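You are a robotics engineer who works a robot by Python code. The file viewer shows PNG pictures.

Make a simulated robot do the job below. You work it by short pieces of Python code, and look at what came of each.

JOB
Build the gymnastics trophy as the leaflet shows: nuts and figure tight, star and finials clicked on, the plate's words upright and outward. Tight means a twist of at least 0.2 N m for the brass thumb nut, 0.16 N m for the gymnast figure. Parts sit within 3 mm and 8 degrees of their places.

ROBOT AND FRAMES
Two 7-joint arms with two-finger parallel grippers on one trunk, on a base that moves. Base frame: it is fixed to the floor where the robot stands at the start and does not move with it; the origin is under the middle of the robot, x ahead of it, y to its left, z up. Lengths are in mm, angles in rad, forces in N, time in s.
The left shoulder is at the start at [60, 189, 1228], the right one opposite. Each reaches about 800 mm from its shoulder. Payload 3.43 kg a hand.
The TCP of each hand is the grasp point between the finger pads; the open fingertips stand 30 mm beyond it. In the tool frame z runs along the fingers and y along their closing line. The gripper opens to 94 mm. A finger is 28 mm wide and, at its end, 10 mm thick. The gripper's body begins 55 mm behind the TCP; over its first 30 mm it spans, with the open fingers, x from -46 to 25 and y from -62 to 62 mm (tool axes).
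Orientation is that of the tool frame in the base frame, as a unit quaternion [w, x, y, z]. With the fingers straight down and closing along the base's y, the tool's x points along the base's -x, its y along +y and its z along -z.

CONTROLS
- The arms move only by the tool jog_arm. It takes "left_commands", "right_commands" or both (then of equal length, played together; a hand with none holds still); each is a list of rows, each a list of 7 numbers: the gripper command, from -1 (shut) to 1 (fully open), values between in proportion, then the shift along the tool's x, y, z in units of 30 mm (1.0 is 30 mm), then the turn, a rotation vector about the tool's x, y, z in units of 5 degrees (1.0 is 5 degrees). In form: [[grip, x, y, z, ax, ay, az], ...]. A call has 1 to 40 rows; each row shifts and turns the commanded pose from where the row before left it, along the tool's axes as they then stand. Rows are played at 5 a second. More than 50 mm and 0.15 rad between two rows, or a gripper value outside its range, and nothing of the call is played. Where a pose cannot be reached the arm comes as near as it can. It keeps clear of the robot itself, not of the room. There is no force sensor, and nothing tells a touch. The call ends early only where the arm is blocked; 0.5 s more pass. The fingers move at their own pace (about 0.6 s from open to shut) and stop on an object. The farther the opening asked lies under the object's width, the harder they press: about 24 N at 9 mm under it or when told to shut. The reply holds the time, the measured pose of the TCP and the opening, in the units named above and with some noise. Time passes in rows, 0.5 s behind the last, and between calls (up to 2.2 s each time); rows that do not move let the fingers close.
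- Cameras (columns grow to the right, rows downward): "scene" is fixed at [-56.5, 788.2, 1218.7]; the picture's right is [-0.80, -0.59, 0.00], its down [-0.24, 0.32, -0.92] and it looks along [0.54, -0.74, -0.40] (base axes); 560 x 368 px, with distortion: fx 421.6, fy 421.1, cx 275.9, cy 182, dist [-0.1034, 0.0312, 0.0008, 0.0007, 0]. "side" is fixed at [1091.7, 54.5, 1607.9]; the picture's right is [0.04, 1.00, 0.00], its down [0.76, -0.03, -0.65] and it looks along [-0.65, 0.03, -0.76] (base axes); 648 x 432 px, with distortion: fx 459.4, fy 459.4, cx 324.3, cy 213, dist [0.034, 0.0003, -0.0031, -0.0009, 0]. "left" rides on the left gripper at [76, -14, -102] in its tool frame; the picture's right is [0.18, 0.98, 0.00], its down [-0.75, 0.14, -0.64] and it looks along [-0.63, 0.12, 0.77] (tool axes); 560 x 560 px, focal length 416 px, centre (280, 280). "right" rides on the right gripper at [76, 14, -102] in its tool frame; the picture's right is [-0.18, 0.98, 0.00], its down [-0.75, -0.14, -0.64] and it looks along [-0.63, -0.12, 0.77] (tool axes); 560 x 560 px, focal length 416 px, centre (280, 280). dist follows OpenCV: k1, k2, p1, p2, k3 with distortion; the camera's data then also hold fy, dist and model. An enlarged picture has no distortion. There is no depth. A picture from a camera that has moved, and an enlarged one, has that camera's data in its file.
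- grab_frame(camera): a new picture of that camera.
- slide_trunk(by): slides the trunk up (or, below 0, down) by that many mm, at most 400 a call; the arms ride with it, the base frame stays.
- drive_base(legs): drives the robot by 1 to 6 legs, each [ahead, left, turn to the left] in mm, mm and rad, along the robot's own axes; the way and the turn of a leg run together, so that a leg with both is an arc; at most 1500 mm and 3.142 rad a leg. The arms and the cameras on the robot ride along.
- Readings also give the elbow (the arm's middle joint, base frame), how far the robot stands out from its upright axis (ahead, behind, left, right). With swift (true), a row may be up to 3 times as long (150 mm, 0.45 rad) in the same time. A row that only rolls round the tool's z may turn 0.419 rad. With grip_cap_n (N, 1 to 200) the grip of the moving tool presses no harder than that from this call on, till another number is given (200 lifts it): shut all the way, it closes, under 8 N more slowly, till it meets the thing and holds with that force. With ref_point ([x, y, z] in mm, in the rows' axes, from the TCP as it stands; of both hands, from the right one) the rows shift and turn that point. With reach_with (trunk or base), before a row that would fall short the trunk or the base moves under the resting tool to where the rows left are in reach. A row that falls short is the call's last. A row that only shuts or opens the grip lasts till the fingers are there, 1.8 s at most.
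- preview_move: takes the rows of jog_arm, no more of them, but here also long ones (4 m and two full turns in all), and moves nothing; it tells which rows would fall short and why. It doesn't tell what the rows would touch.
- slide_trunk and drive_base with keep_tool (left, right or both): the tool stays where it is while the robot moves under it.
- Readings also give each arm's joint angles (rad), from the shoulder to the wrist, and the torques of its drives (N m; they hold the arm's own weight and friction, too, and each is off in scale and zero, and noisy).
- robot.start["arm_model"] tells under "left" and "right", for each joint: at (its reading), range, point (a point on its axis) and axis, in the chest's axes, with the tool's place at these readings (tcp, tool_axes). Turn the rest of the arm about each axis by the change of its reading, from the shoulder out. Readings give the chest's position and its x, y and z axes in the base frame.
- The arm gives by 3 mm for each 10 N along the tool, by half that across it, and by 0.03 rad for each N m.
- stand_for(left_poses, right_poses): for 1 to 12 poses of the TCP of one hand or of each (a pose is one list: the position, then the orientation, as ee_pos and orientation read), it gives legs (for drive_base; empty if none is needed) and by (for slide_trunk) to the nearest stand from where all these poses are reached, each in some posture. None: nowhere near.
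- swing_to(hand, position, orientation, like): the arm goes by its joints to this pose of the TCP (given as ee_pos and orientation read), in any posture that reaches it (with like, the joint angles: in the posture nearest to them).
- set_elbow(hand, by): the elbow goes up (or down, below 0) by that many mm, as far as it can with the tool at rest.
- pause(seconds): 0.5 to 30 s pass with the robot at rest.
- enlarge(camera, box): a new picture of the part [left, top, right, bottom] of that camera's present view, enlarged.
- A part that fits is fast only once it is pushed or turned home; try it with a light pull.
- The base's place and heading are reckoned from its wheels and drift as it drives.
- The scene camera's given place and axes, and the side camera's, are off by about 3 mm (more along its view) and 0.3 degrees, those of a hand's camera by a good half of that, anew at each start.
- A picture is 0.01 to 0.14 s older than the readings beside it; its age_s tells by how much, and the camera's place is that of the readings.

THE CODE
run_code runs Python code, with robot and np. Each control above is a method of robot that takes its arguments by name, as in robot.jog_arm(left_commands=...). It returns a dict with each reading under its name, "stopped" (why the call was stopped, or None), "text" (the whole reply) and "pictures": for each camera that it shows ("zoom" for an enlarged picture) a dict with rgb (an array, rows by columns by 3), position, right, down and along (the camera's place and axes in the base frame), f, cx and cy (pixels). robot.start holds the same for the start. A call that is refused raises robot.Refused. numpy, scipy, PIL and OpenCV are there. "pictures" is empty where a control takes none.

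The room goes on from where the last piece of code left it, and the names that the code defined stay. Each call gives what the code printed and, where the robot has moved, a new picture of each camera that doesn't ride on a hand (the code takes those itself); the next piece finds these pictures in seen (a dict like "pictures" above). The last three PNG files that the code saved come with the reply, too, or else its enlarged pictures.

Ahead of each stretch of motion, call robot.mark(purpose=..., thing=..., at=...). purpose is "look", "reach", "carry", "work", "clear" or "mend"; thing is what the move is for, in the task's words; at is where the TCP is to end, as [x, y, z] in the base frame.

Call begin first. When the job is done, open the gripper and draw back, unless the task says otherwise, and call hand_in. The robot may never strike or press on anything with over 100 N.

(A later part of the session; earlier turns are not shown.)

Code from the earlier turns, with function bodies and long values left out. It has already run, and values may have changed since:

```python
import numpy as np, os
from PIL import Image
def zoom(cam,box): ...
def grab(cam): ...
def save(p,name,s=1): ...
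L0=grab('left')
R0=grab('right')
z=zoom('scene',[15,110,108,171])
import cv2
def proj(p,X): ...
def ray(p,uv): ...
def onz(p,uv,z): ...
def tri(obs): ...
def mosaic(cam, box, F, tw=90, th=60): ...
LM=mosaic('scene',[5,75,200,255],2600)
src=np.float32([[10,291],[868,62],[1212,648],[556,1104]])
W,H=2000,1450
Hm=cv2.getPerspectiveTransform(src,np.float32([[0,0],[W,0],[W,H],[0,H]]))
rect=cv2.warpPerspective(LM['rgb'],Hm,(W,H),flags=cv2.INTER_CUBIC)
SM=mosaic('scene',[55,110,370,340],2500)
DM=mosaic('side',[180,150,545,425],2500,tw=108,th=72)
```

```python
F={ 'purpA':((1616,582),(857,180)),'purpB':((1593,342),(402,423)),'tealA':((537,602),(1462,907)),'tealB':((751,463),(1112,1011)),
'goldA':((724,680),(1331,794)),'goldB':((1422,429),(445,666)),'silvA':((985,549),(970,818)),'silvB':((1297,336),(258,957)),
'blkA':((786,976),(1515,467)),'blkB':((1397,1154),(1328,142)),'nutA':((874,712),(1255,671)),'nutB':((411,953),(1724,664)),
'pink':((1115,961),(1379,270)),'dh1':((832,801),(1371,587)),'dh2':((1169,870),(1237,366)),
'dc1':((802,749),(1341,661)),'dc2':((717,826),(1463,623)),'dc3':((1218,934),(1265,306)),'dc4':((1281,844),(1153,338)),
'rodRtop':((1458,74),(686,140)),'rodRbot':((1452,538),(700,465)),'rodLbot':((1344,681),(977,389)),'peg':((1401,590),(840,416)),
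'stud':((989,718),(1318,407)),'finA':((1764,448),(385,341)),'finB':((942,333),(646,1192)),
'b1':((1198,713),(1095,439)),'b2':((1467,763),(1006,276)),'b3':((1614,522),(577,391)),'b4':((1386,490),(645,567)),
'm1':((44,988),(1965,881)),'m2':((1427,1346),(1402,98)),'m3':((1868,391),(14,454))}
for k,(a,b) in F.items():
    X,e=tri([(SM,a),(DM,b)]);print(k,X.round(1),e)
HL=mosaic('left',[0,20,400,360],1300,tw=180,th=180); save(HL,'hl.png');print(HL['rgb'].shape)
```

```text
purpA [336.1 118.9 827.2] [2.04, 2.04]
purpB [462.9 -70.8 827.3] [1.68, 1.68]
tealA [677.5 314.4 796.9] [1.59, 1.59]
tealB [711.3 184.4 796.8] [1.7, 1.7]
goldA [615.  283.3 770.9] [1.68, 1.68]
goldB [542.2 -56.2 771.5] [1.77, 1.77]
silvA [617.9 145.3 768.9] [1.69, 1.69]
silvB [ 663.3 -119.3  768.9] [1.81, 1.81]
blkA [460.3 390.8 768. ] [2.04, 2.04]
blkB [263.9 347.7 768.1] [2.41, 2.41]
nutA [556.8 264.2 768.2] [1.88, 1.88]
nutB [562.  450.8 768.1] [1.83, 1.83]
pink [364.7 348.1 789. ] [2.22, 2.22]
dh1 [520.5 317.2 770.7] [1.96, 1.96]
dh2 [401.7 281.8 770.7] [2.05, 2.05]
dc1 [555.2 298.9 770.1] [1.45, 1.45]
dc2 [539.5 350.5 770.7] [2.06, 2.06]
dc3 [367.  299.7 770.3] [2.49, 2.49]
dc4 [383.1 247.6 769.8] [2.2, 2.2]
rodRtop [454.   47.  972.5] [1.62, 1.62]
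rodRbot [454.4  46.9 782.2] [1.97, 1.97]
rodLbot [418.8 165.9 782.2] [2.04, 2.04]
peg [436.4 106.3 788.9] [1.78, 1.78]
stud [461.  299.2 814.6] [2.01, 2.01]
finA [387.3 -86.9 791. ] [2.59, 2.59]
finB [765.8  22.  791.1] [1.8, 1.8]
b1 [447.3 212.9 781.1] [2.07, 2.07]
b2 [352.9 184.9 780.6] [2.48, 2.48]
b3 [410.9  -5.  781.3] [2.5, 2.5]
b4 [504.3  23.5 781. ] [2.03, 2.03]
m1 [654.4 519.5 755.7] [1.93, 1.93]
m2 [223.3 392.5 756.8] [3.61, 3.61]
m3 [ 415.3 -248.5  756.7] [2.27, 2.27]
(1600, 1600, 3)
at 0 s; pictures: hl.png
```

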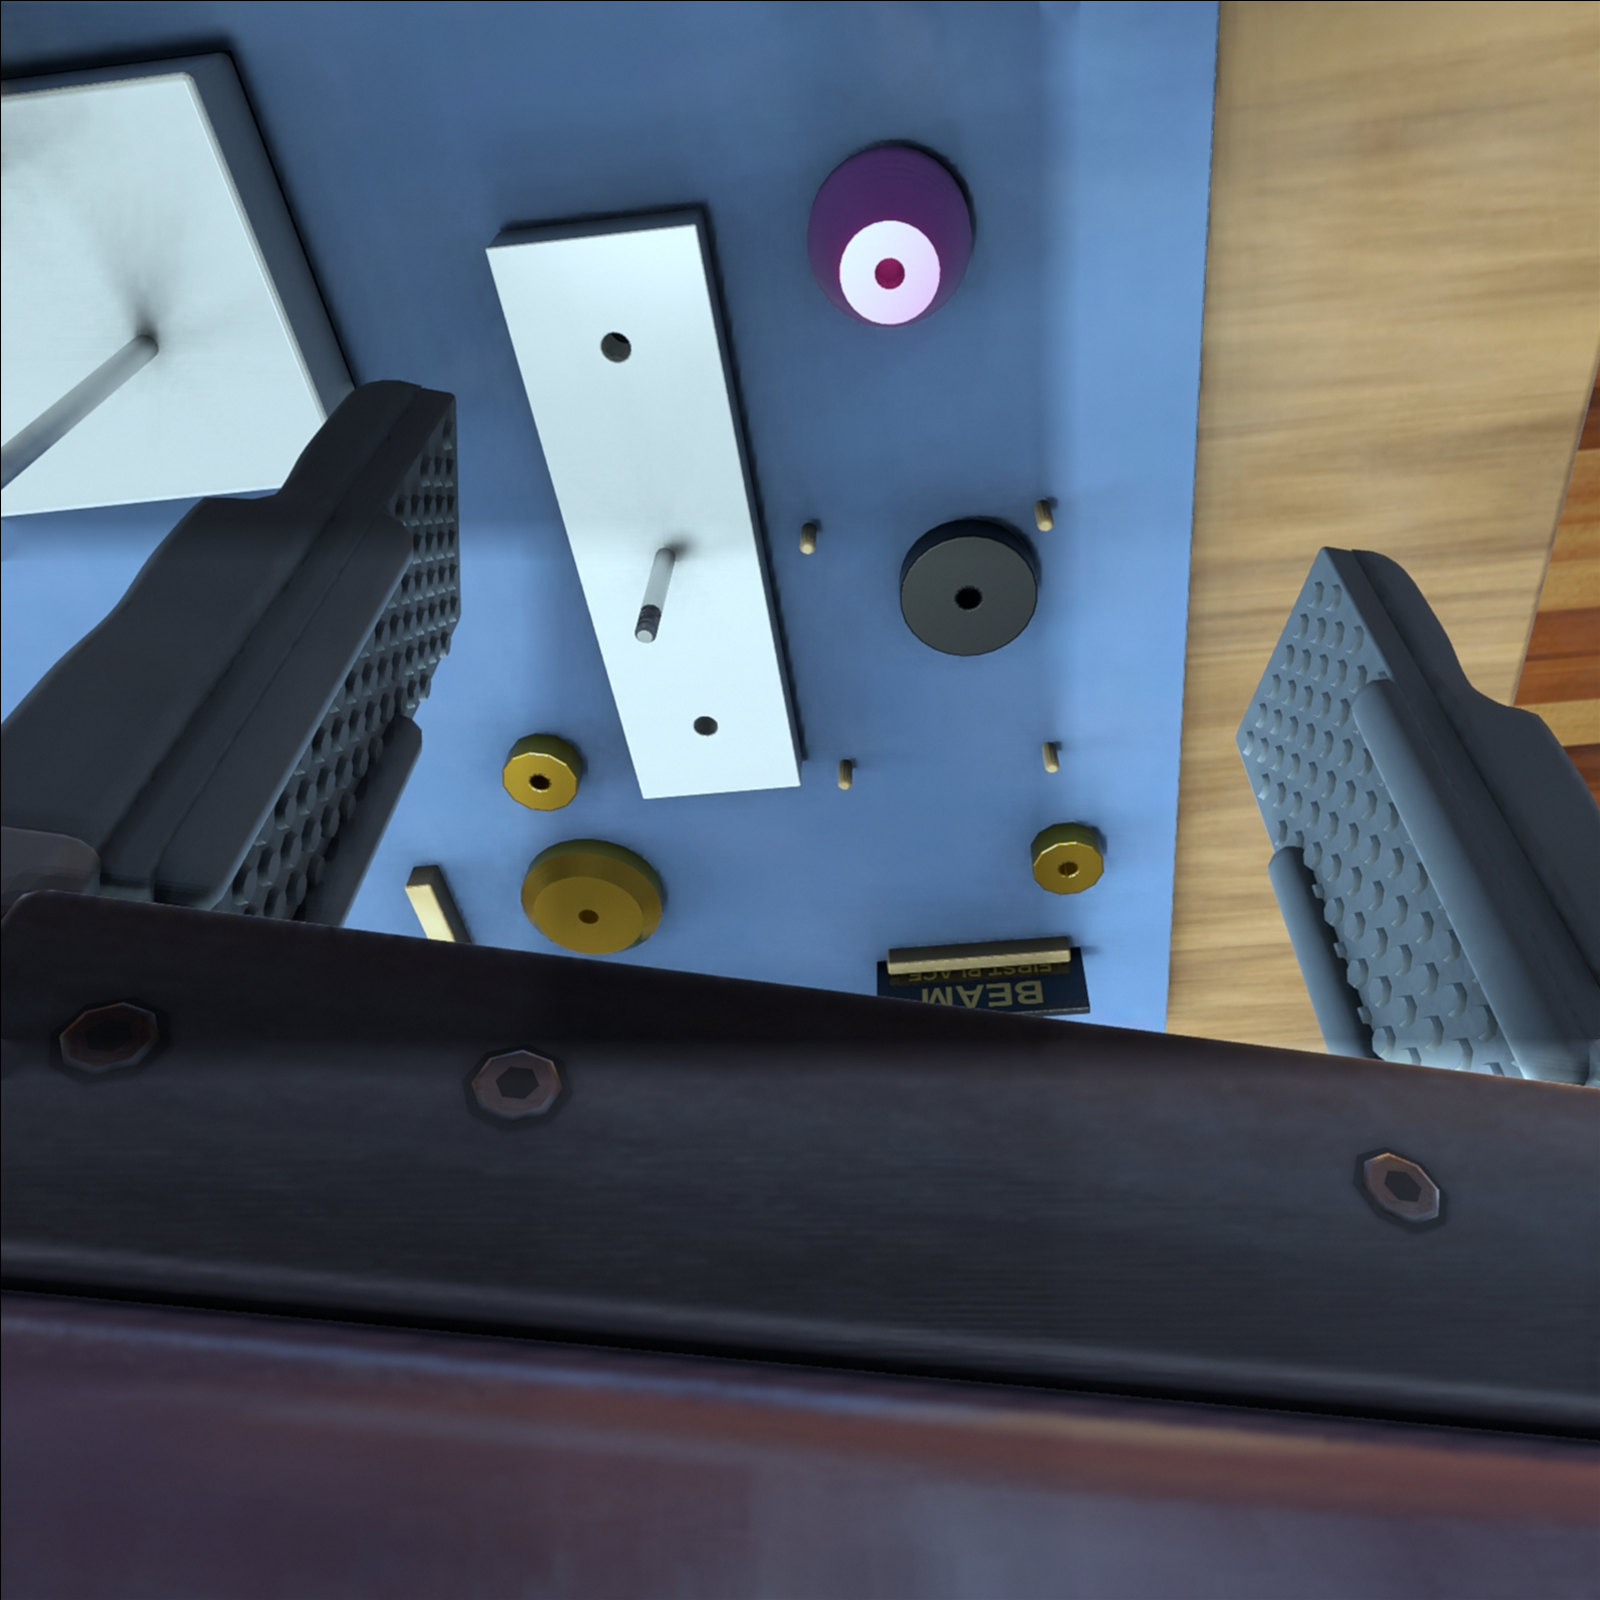

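```python
G1=mosaic('scene',[190,0,320,190],2500); save(G1,'g1.png')
G2=mosaic('side',[405,0,515,145],2500,tw=108,th=72); 
G3=mosaic('side',[25,0,150,145],2500,tw=108,th=72)
G4=mosaic('scene',[350,0,440,90],2500)
save(G2,'g2.png',1.5);save(G3,'g3.png',1.5)
print(G1['rgb'].shape,G2['rgb'].shape,G3['rgb'].shape)
```

```text
(1477, 1031, 3) (1015, 1088, 3) (1014, 1084, 3)
at 0 s; pictures: g1.png, g2.png, g3.png
```

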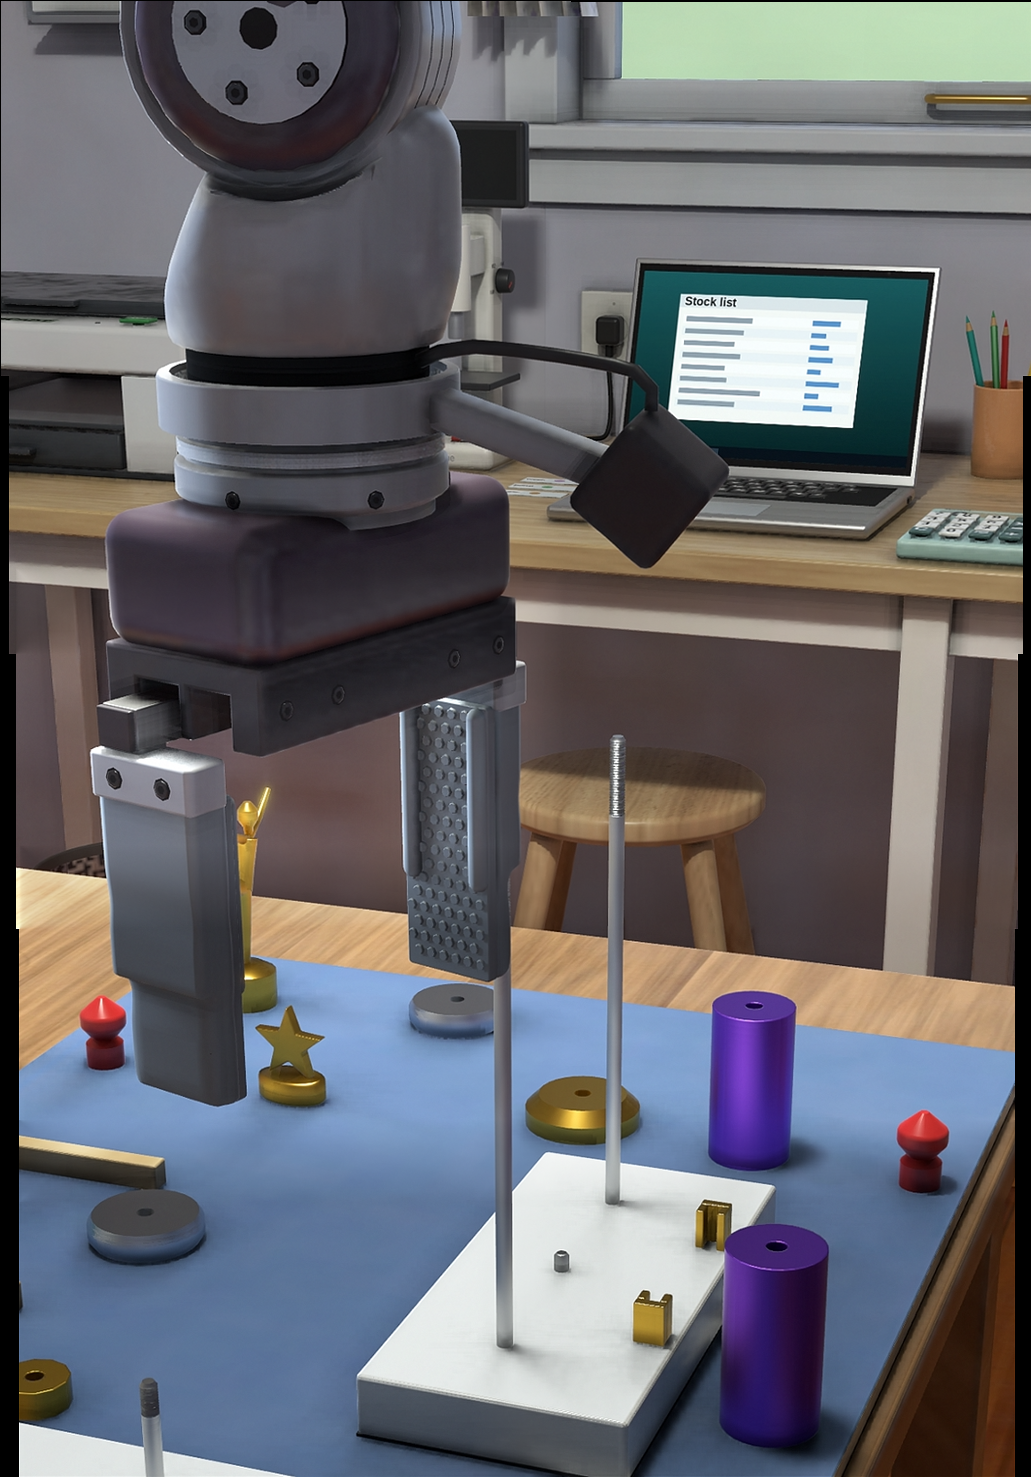

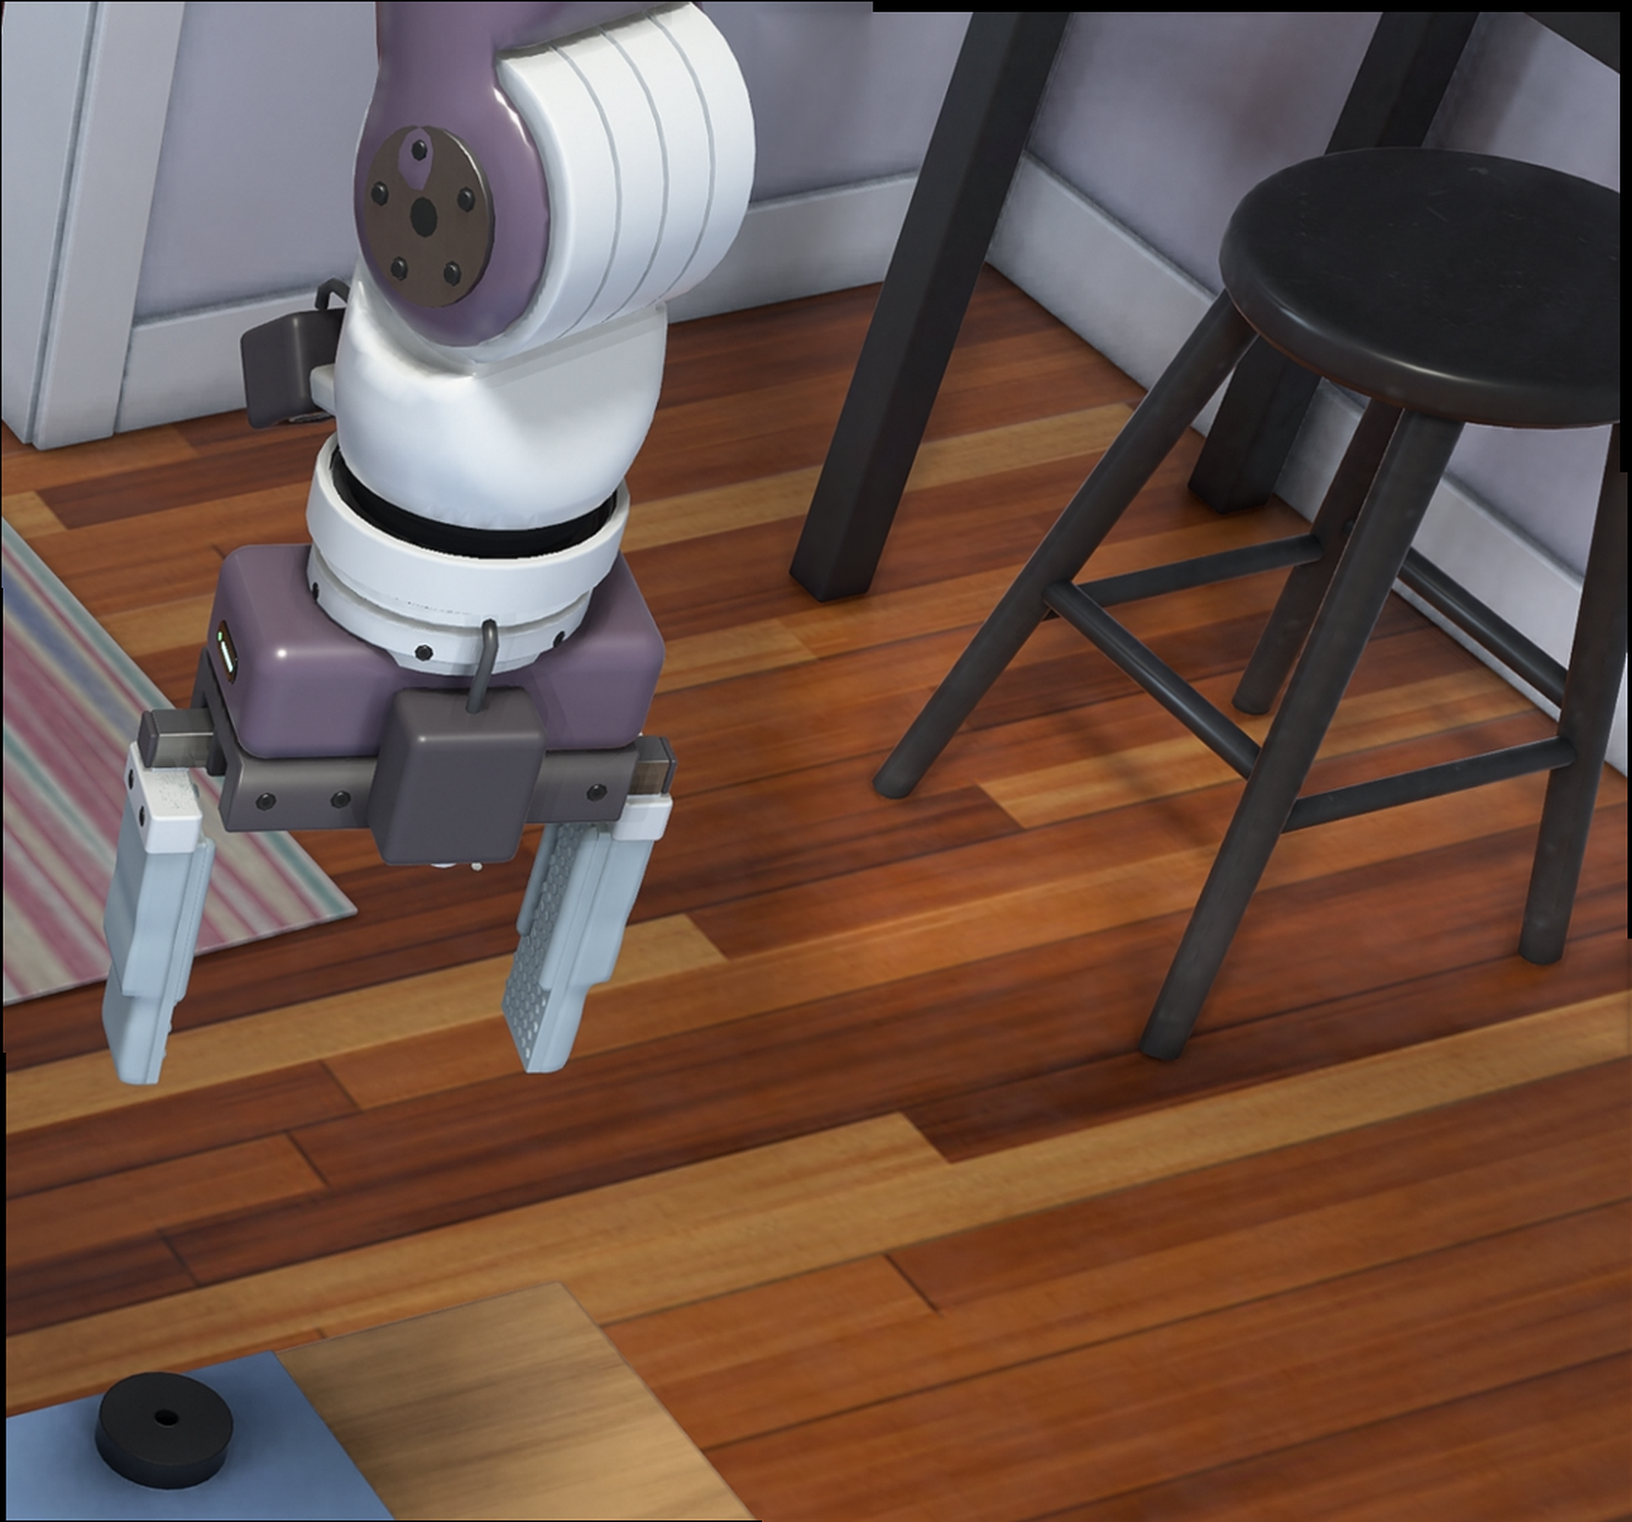

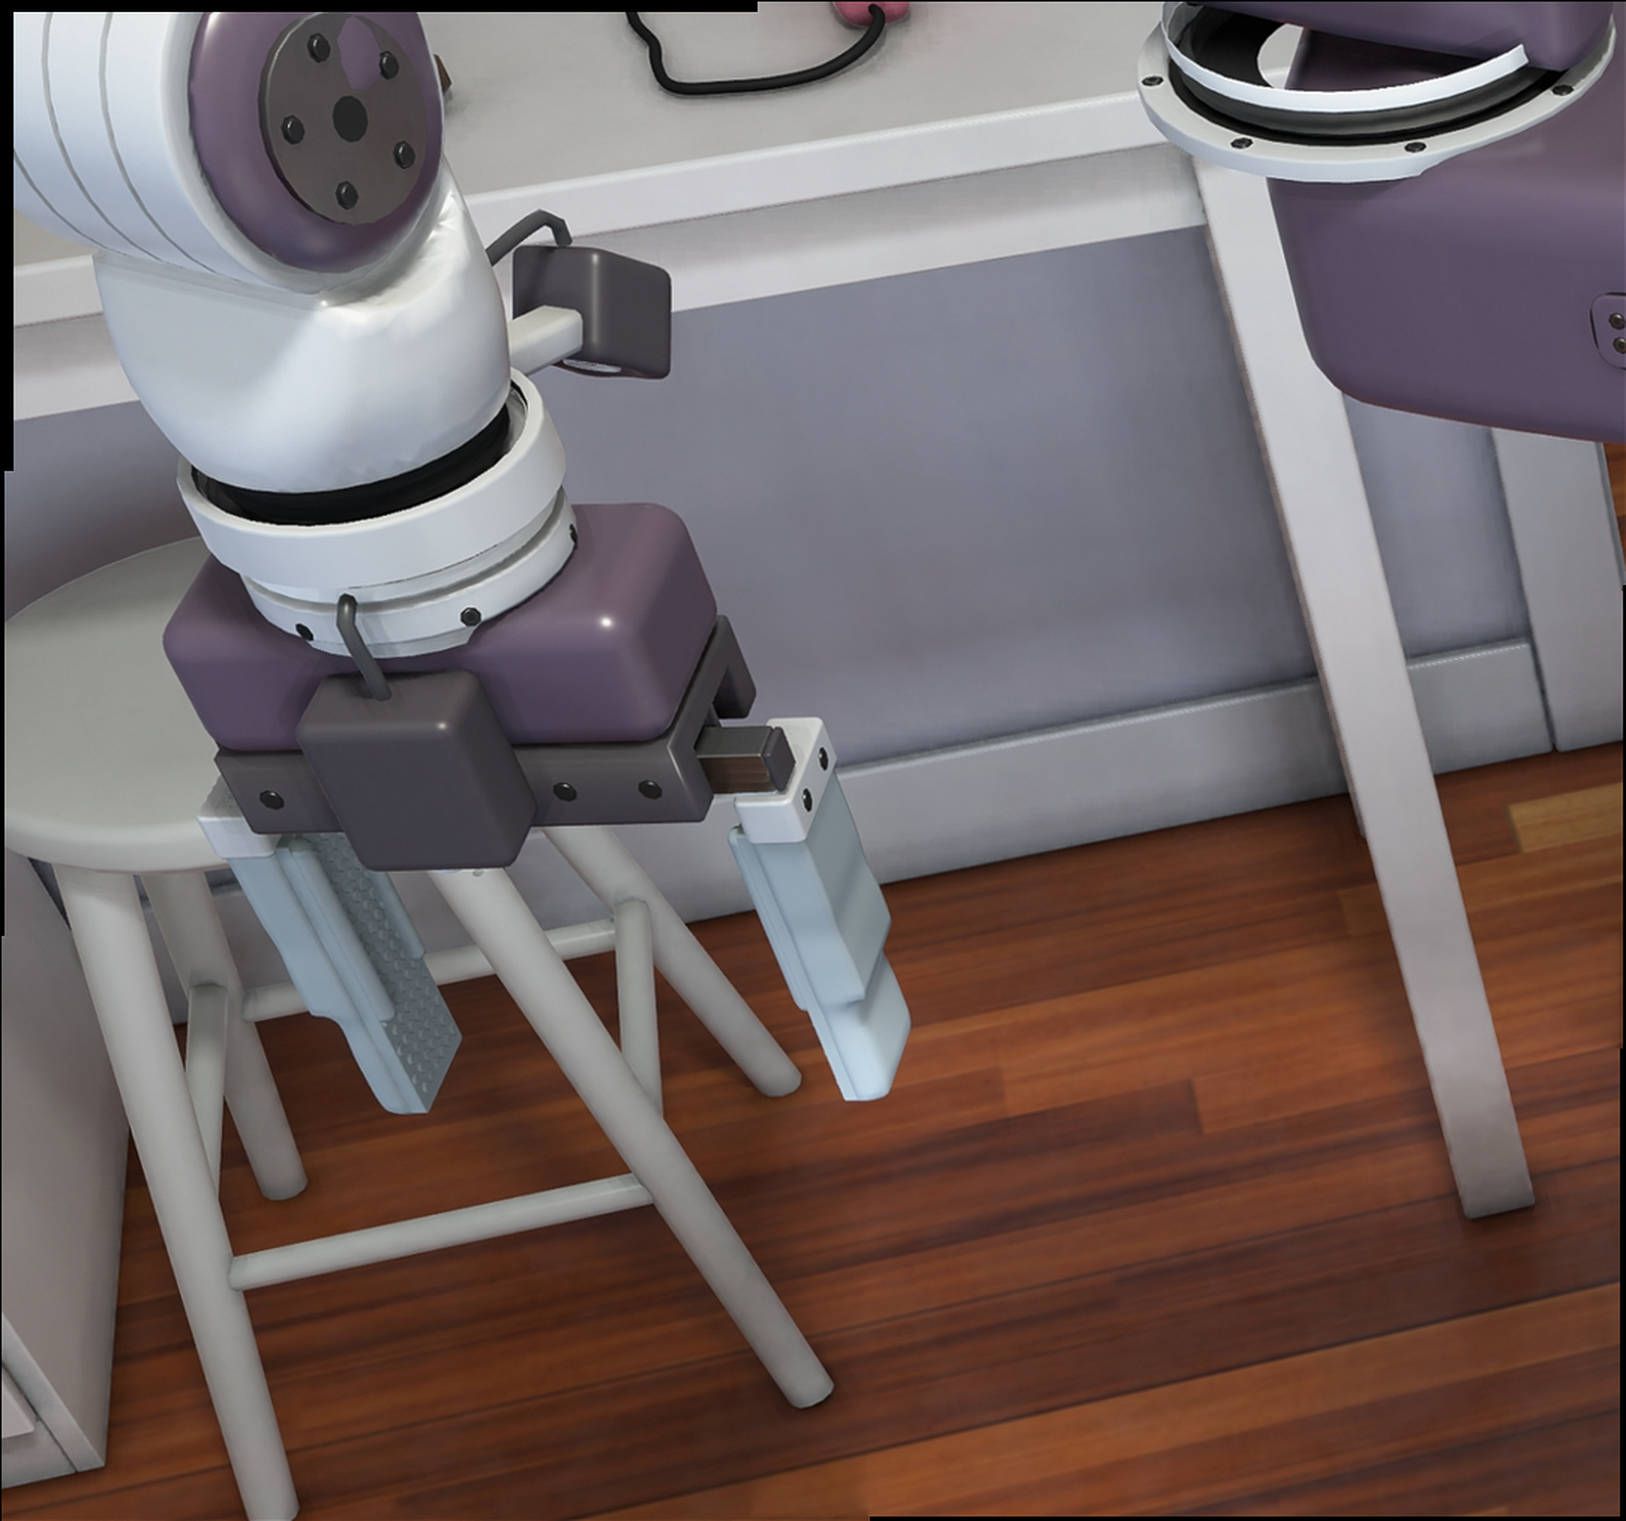

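```python
from scipy.spatial.transform import Rotation as Rot
np.set_printoptions(suppress=True,linewidth=160)
r=robot.grab_frame(camera='left');print(r.keys());print(r['text'])
r=robot.enlarge(camera='left',box=[100,100,300,300]);print(r.keys());print(r['text'])
P=[]
for i in range(8):
    p=grab('left');P.append(np.r_[p['position'],p['along'],p['right']])
print(np.array(P))
print(robot.preview_move(left_commands=[[1,0,0,1,0,0,0]]))
```

```text
dict_keys(['stopped', 'text', 'taken', 'pictures'])
taken
dict_keys(['stopped', 'text', '2.80 times; it has an f, cx and cy of its own', 'pictures'])
2.80 times; it has an f, cx and cy of its own
[[ 259.4     324.     1114.4       0.6303    0.1186   -0.7672   -0.1841    0.9829    0.0007]
 [ 259.4     324.     1114.4       0.6303    0.1186   -0.7672   -0.1841    0.9829    0.0007]
 [ 259.4     324.     1114.4       0.6303    0.1186   -0.7672   -0.1841    0.9829    0.0007]
 [ 259.4     324.     1114.4       0.6303    0.1186   -0.7672   -0.1841    0.9829    0.0007]
 [ 259.4     324.     1114.4       0.6303    0.1186   -0.7672   -0.1841    0.9829    0.0007]
 [ 259.4     324.     1114.4       0.6303    0.1186   -0.7672   -0.1841    0.9829    0.0007]
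 [ 259.4     324.     1114.4       0.6303    0.1186   -0.7672   -0.1841    0.9829    0.0007]
 [ 259.4     324.     1114.4       0.6303    0.1186   -0.7672   -0.1841    0.9829    0.0007]]
{'stopped': None, 'text': 'every row is in reach', 'every row is in reach': '', 'pictures': {}}
at 0 s; pictures: scene, side, 099_zoom.png
```

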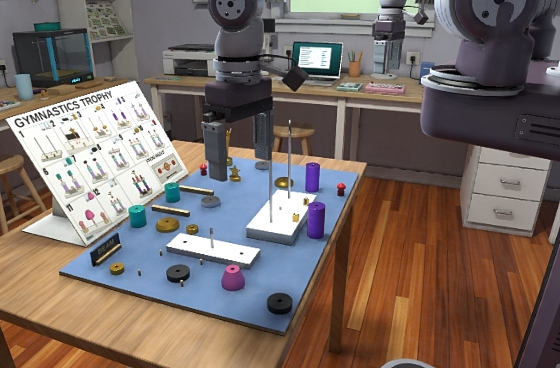

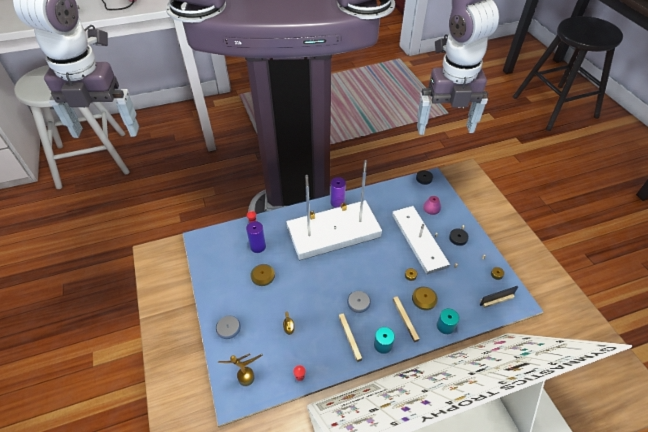

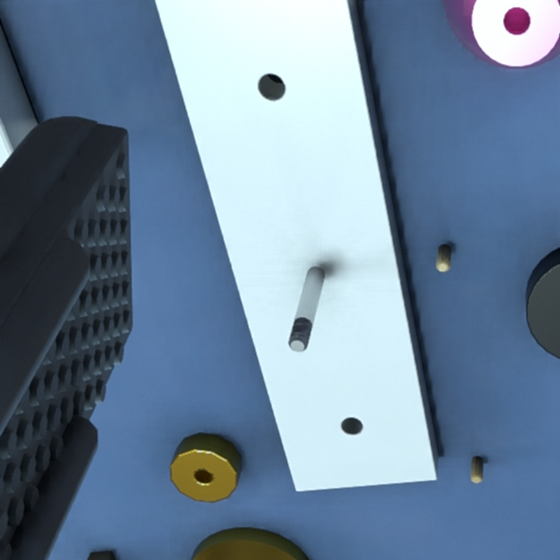

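```python
from scipy.optimize import least_squares
from scipy.ndimage import map_coordinates, gaussian_filter
def onplane(p,uv,c,n=np.array([0,0,1.])):
    uv=np.atleast_2d(uv)
    d=p['along'][None]+((uv[:,0]-p['cx'])/p['f'])[:,None]*p['right']+((uv[:,1]-p['cy'])/p['f'])[:,None]*p['down']
    t=((np.asarray(c)-p['position'])@n)/(d@n)
    return p['position']+d*t[:,None]
def edge_pts(p,pts,nrm,srch,sig=0.8):
    img=p['rgb'].astype(np.float32)
    x0,y0=np.maximum(pts.min(0)-srch-6,0).astype(int);x1,y1=(pts.max(0)+srch+7).astype(int)
    sub=gaussian_filter(img[y0:y1,x0:x1],(sig,sig,0))
    s=np.arange(-srch,srch+.01,.25)
    Q=pts[:,None]+nrm[:,None]*s[None,:,None]
    v=np.stack([map_coordinates(sub[...,c],[Q[...,1]-y0,Q[...,0]-x0],order=1,mode='nearest') for c in range(3)],-1)
    g=np.linalg.norm(v[:,4:]-v[:,:-4],axis=-1); sc=s[2:-2]
    g=gaussian_filter(g,(0,1.5))
    i=g.argmax(1);out=[];w=[]
    for k,ii in enumerate(i):
        if 0<ii<len(sc)-1:
            a,b,c=g[k,ii-1:ii+2];dd=0.5*(a-c)/(a-2*b+c-1e-9)
            out.append(pts[k]+nrm[k]*(sc[ii]+dd*.25));w.append(b)
    return np.array(out),np.array(w)
def fit_circle(p,c,r,srch=(5,2.5),ang=None,fixr=False,n=np.array([0,0,1.]),N=90):
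    c=np.array(c,float)
    e1=np.cross([0,1.,0],n);e1/=np.linalg.norm(e1);e2=np.cross(n,e1)
    th=np.linspace(0,2*np.pi,N,endpoint=False) if ang is None else np.radians(np.concatenate([np.linspace(a,b,max(6,int(abs(b-a)/360*N))) for a,b in ang]))
    for s in srch:
        D=np.cos(th)[:,None]*e1+np.sin(th)[:,None]*e2;T=-np.sin(th)[:,None]*e1+np.cos(th)[:,None]*e2
        a=proj(p,c+r*D);t=proj(p,c+r*D+T*.01)-a;t/=np.linalg.norm(t,axis=1)[:,None]
        E,w=edge_pts(p,a,np.c_[t[:,1],-t[:,0]],s)
        X=onplane(p,E,c,n)-c;X=np.c_[X@e1,X@e2];w=np.minimum(w/np.median(w),1)
        f=lambda q:(np.linalg.norm(X-q[:2],axis=1)-(r if fixr else q[2]))*w
        q=least_squares(f,[0,0,r],loss='cauchy',f_scale=.12).x
        res=np.median(np.abs(f(q)));c=c+q[0]*e1+q[1]*e2;r=r if fixr else q[2]
    return dict(c=c,r=r,uv=proj(p,c),res=res,E=E)
Z0={k:tri([(SM,a),(DM,b)])[0] for k,(a,b) in F.items()}
HLp={'pink':(889,273),'dh2':(616,347),'dh1':(705,726),'blkA':(968,598),'nutA':(540,782),'nutB':(1068,869),'goldA':(588,916),'stud':(645,636),'dc1':(643,798),'dc2':(800,786),'dc3':(696,225),'dc4':(486,249)}
RT={'purp':17,'teal':18,'gold':19,'silv':21.5,'blkA':19,'blkB':19,'nutA':12.5,'nutB':12.5,'pink':10.5}
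OBS={}
for k in F:
    if k[:4] in RT or k[:2]=='dh':
        for nm,p,uv in (('scene',SM,F[k][0]),('side',DM,F[k][1]),('left',HL,HLp.get(k))):
            if uv is None: continue
            c=onz(p,uv,Z0[k][2])
            h=fit_circle(p,c,3.4,srch=(3,2))
            s=f"{k} {nm} hole r={h['r']:.2f} res={h['res']:.2f} uv={h['uv'].round(1)}"
            if k[:4] in RT:
                o=fit_circle(p,h['c'],RT[k[:4]],srch=(6,3,2))
                s+=f" outer r={o['r']:.2f} res={o['res']:.2f} uv={o['uv'].round(1)}"
            OBS[k,nm]=(h,o if k[:4] in RT else None);print(s)
```

```text
purpA scene hole r=3.47 res=0.09 uv=[1616.   582.7] outer r=18.00 res=0.08 uv=[1616.2  583. ]
purpA side hole r=3.57 res=0.10 uv=[856.9 179.9] outer r=17.47 res=0.09 uv=[856.8 178.8]
purpB scene hole r=3.27 res=0.13 uv=[1593.4  342.1] outer r=17.94 res=0.07 uv=[1593.7  342.3]
purpB side hole r=3.67 res=0.08 uv=[401.9 423.5] outer r=17.91 res=0.05 uv=[401.8 423.5]
tealA scene hole r=3.50 res=0.07 uv=[536.5 602.2] outer r=17.99 res=0.07 uv=[536.6 602.7]
tealA side hole r=3.98 res=0.04 uv=[1462.4  907.2] outer r=17.87 res=0.04 uv=[1462.9  906.5]
tealB scene hole r=3.39 res=0.10 uv=[750.2 462.8] outer r=18.20 res=0.07 uv=[750.6 463.2]
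tealB side hole r=4.16 res=0.03 uv=[1111.5 1011.4] outer r=17.36 res=0.05 uv=[1111.5 1011.5]
goldA scene hole r=3.65 res=0.02 uv=[724.1 680.1] outer r=19.93 res=0.04 uv=[724.1 680.2]
goldA side hole r=3.67 res=0.02 uv=[1331.4  793.5] outer r=19.89 res=0.03 uv=[1331.5  793.6]
goldA left hole r=3.59 res=0.02 uv=[588.1 916.3] outer r=19.97 res=0.05 uv=[588.1 916.1]
goldB scene hole r=3.56 res=0.06 uv=[1422.4  429.4] outer r=19.89 res=0.04 uv=[1422.7  429.4]
goldB side hole r=3.67 res=0.02 uv=[444.4 666.6] outer r=19.84 res=0.03 uv=[444.4 666.8]
silvA scene hole r=3.61 res=0.06 uv=[984.5 548.8] outer r=21.92 res=0.05 uv=[984.8 548.7]
silvA side hole r=3.67 res=0.02 uv=[969.7 818.1] outer r=21.87 res=0.03 uv=[969.7 818.2]
silvB scene hole r=3.56 res=0.05 uv=[1296.6  335.5] outer r=21.79 res=0.05 uv=[1296.2  335.4]
silvB side hole r=3.65 res=0.06 uv=[257.5 957.1] outer r=21.86 res=0.04 uv=[257.5 956.6]
blkA scene hole r=3.70 res=0.03 uv=[786.2 976.1] outer r=20.77 res=0.07 uv=[786.5 976.5]
blkA side hole r=3.70 res=0.09 uv=[1514.2  466.9] outer r=20.91 res=0.05 uv=[1514.4  467.1]
blkA left hole r=3.85 res=0.06 uv=[968.2 598. ] outer r=20.87 res=0.08 uv=[968.3 598.1]
blkB scene hole r=3.75 res=0.02 uv=[1397.  1153.7] outer r=20.78 res=0.07 uv=[1397.  1154.3]
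blkB side hole r=3.58 res=0.10 uv=[1327.5  141.4] outer r=20.97 res=0.05 uv=[1327.3  142.2]
nutA scene hole r=3.17 res=0.07 uv=[874.2 712.9] outer r=12.82 res=0.11 uv=[874.  713.2]
nutA side hole r=3.42 res=0.03 uv=[1254.6  671.2] outer r=12.69 res=0.10 uv=[1254.7  671. ]
nutA left hole r=3.27 res=0.08 uv=[539.3 781.9] outer r=12.66 res=0.10 uv=[539.5 782. ]
nutB scene hole r=3.27 res=0.04 uv=[410.4 954. ] outer r=12.61 res=0.09 uv=[410.6 954.4]
nutB side hole r=3.33 res=0.04 uv=[1724.1  664.4] outer r=12.73 res=0.09 uv=[1724.3  664.4]
nutB left hole r=3.30 res=0.07 uv=[1067.7  868.3] outer r=12.76 res=0.10 uv=[1067.9  868.1]
pink scene hole r=3.69 res=0.02 uv=[1115.1  961.4] outer r=11.97 res=0.02 uv=[1115.2  961.4]
pink side hole r=3.62 res=0.03 uv=[1378.3  269.7] outer r=11.89 res=0.03 uv=[1378.4  269.7]
Traceback (most recent call last):
  File "code8", line 49, in <module>
    o=fit_circle(p,h['c'],RT[k[:4]],srch=(6,3,2))
  File "code8", line 32, in fit_circle
    X=onplane(p,E,c,n)-c;X=np.c_[X@e1,X@e2];w=np.minimum(w/np.median(w),1)
      ~~~~~~~^^^^^^^^^
  File "code8", line 6, in onplane
    d=p['along'][None]+((uv[:,0]-p['cx'])/p['f'])[:,None]*p['right']+((uv[:,1]-p['cy'])/p['f'])[:,None]*p['down']
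                         ~~^^^^^
IndexError: index 0 is out of bounds for axis 1 with size 0
at 0 s; pictures: none, as the robot has not moved
```

```python
def fit_circle_safe(*a,**k):
    try: return fit_circle(*a,**k)
    except Exception as e: return None
for k in ['pink','dh1','dh2']:
    for nm,p,uv in (('scene',SM,F[k][0]),('side',DM,F[k][1]),('left',HL,HLp.get(k))):
        h=fit_circle(p,onz(p,uv,Z0[k][2]),3.7,srch=(3,2));OBS[k,nm]=(h,None);print(k,nm,round(h['r'],2),h['uv'].round(1))
def nxy(p,uv): return np.array([(uv[0]-p['cx'])/p['f'],(uv[1]-p['cy'])/p['f']])
def camR(p):
    M=np.array([p['right'],p['down'],p['along']]).T
    U,_,Vt=np.linalg.svd(M);return U@Vt
def q2R(q): return Rot.from_quat([q[1],q[2],q[3],q[0]]).as_matrix()
def R2q(R):
    q=Rot.from_matrix(R).as_quat();return [q[3],q[0],q[1],q[2]]
S=robot.start
for h,p in (('left',L0),('right',R0)):
    Rt=q2R(S[h+'_orientation']);print(h,Rt.T@(p['position']-np.array(S[h+'_ee_pos'])),'\n',(Rt.T@camR(p)).T)
def crop(p,X,half,s=3):
    uv=proj(p,X) if len(X)==3 else X
    x,y=int(uv[0])-half,int(uv[1])-half
    im=np.array(Image.fromarray(p['rgb']).crop((x,y,x+2*half,y+2*half)).resize((2*half*s,2*half*s),Image.BICUBIC))
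    q=dict(p);q.update(rgb=im,f=p['f']*s,cx=(p['cx']-x+.5)*s-.5,cy=(p['cy']-y+.5)*s-.5);return q
def sheet(ps,name,cols=3):
    ims=[p['rgb'] if isinstance(p,dict) else p for p in ps]
    h=max(i.shape[0] for i in ims);w=max(i.shape[1] for i in ims)
    rows=(len(ims)+cols-1)//cols;o=np.zeros((rows*h,min(cols,len(ims))*w,3),np.uint8)
    for k,i in enumerate(ims): o[k//cols*h:k//cols*h+i.shape[0],k%cols*w:k%cols*w+i.shape[1]]=i
    save(o,name)
C=[crop(SM,(1458,90),50,5),crop(DM,(686,155),50,5),crop(DM,(1004,75),50,5),crop(SM,(1401,600),50,5),crop(SM,(1492,655),50,5),crop(SM,(1552,560),50,5),crop(DM,(716,355),50,5),crop(DM,(887,310),50,5),crop(DM,(840,420),50,5)]
sheet(C,'c.png')
C=[crop(SM,(1131,395),65,4),crop(DM,(588,945),65,4),crop(SM,(1762,488),65,4),crop(SM,(990,775),65,4),crop(SM,(412,965),65,4),crop(DM,(646,1210),65,4)]
sheet(C,'c2.png')
```

```text
pink scene 3.69 [1115.1  961.4]
pink side 3.62 [1378.3  269.7]
pink left 3.63 [889.3 273.2]
dh1 scene 3.95 [831.5 800.8]
dh1 side 3.92 [1370.7  586.9]
dh1 left 3.86 [705.2 725.5]
dh2 scene 3.98 [1168.9  869.7]
dh2 side 3.9 [1236.8  366. ]
dh2 left 3.96 [615.5 347.1]
left [  77.70524479  -14.2        -102.54479476] 
 [[ 0.18409869  0.98290771 -0.00033275]
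 [-0.75290487  0.1408015  -0.64289128]
 [-0.63185594  0.11860597  0.76595737]]
right [  76.104648     14.3        -102.24799535] 
 [[-0.18410235  0.98290554 -0.00174126]
 [-0.75212123 -0.14201554 -0.64354117]
 [-0.63278747 -0.11716781  0.76540952]]
at 0 s; pictures: c.png, c2.png
```

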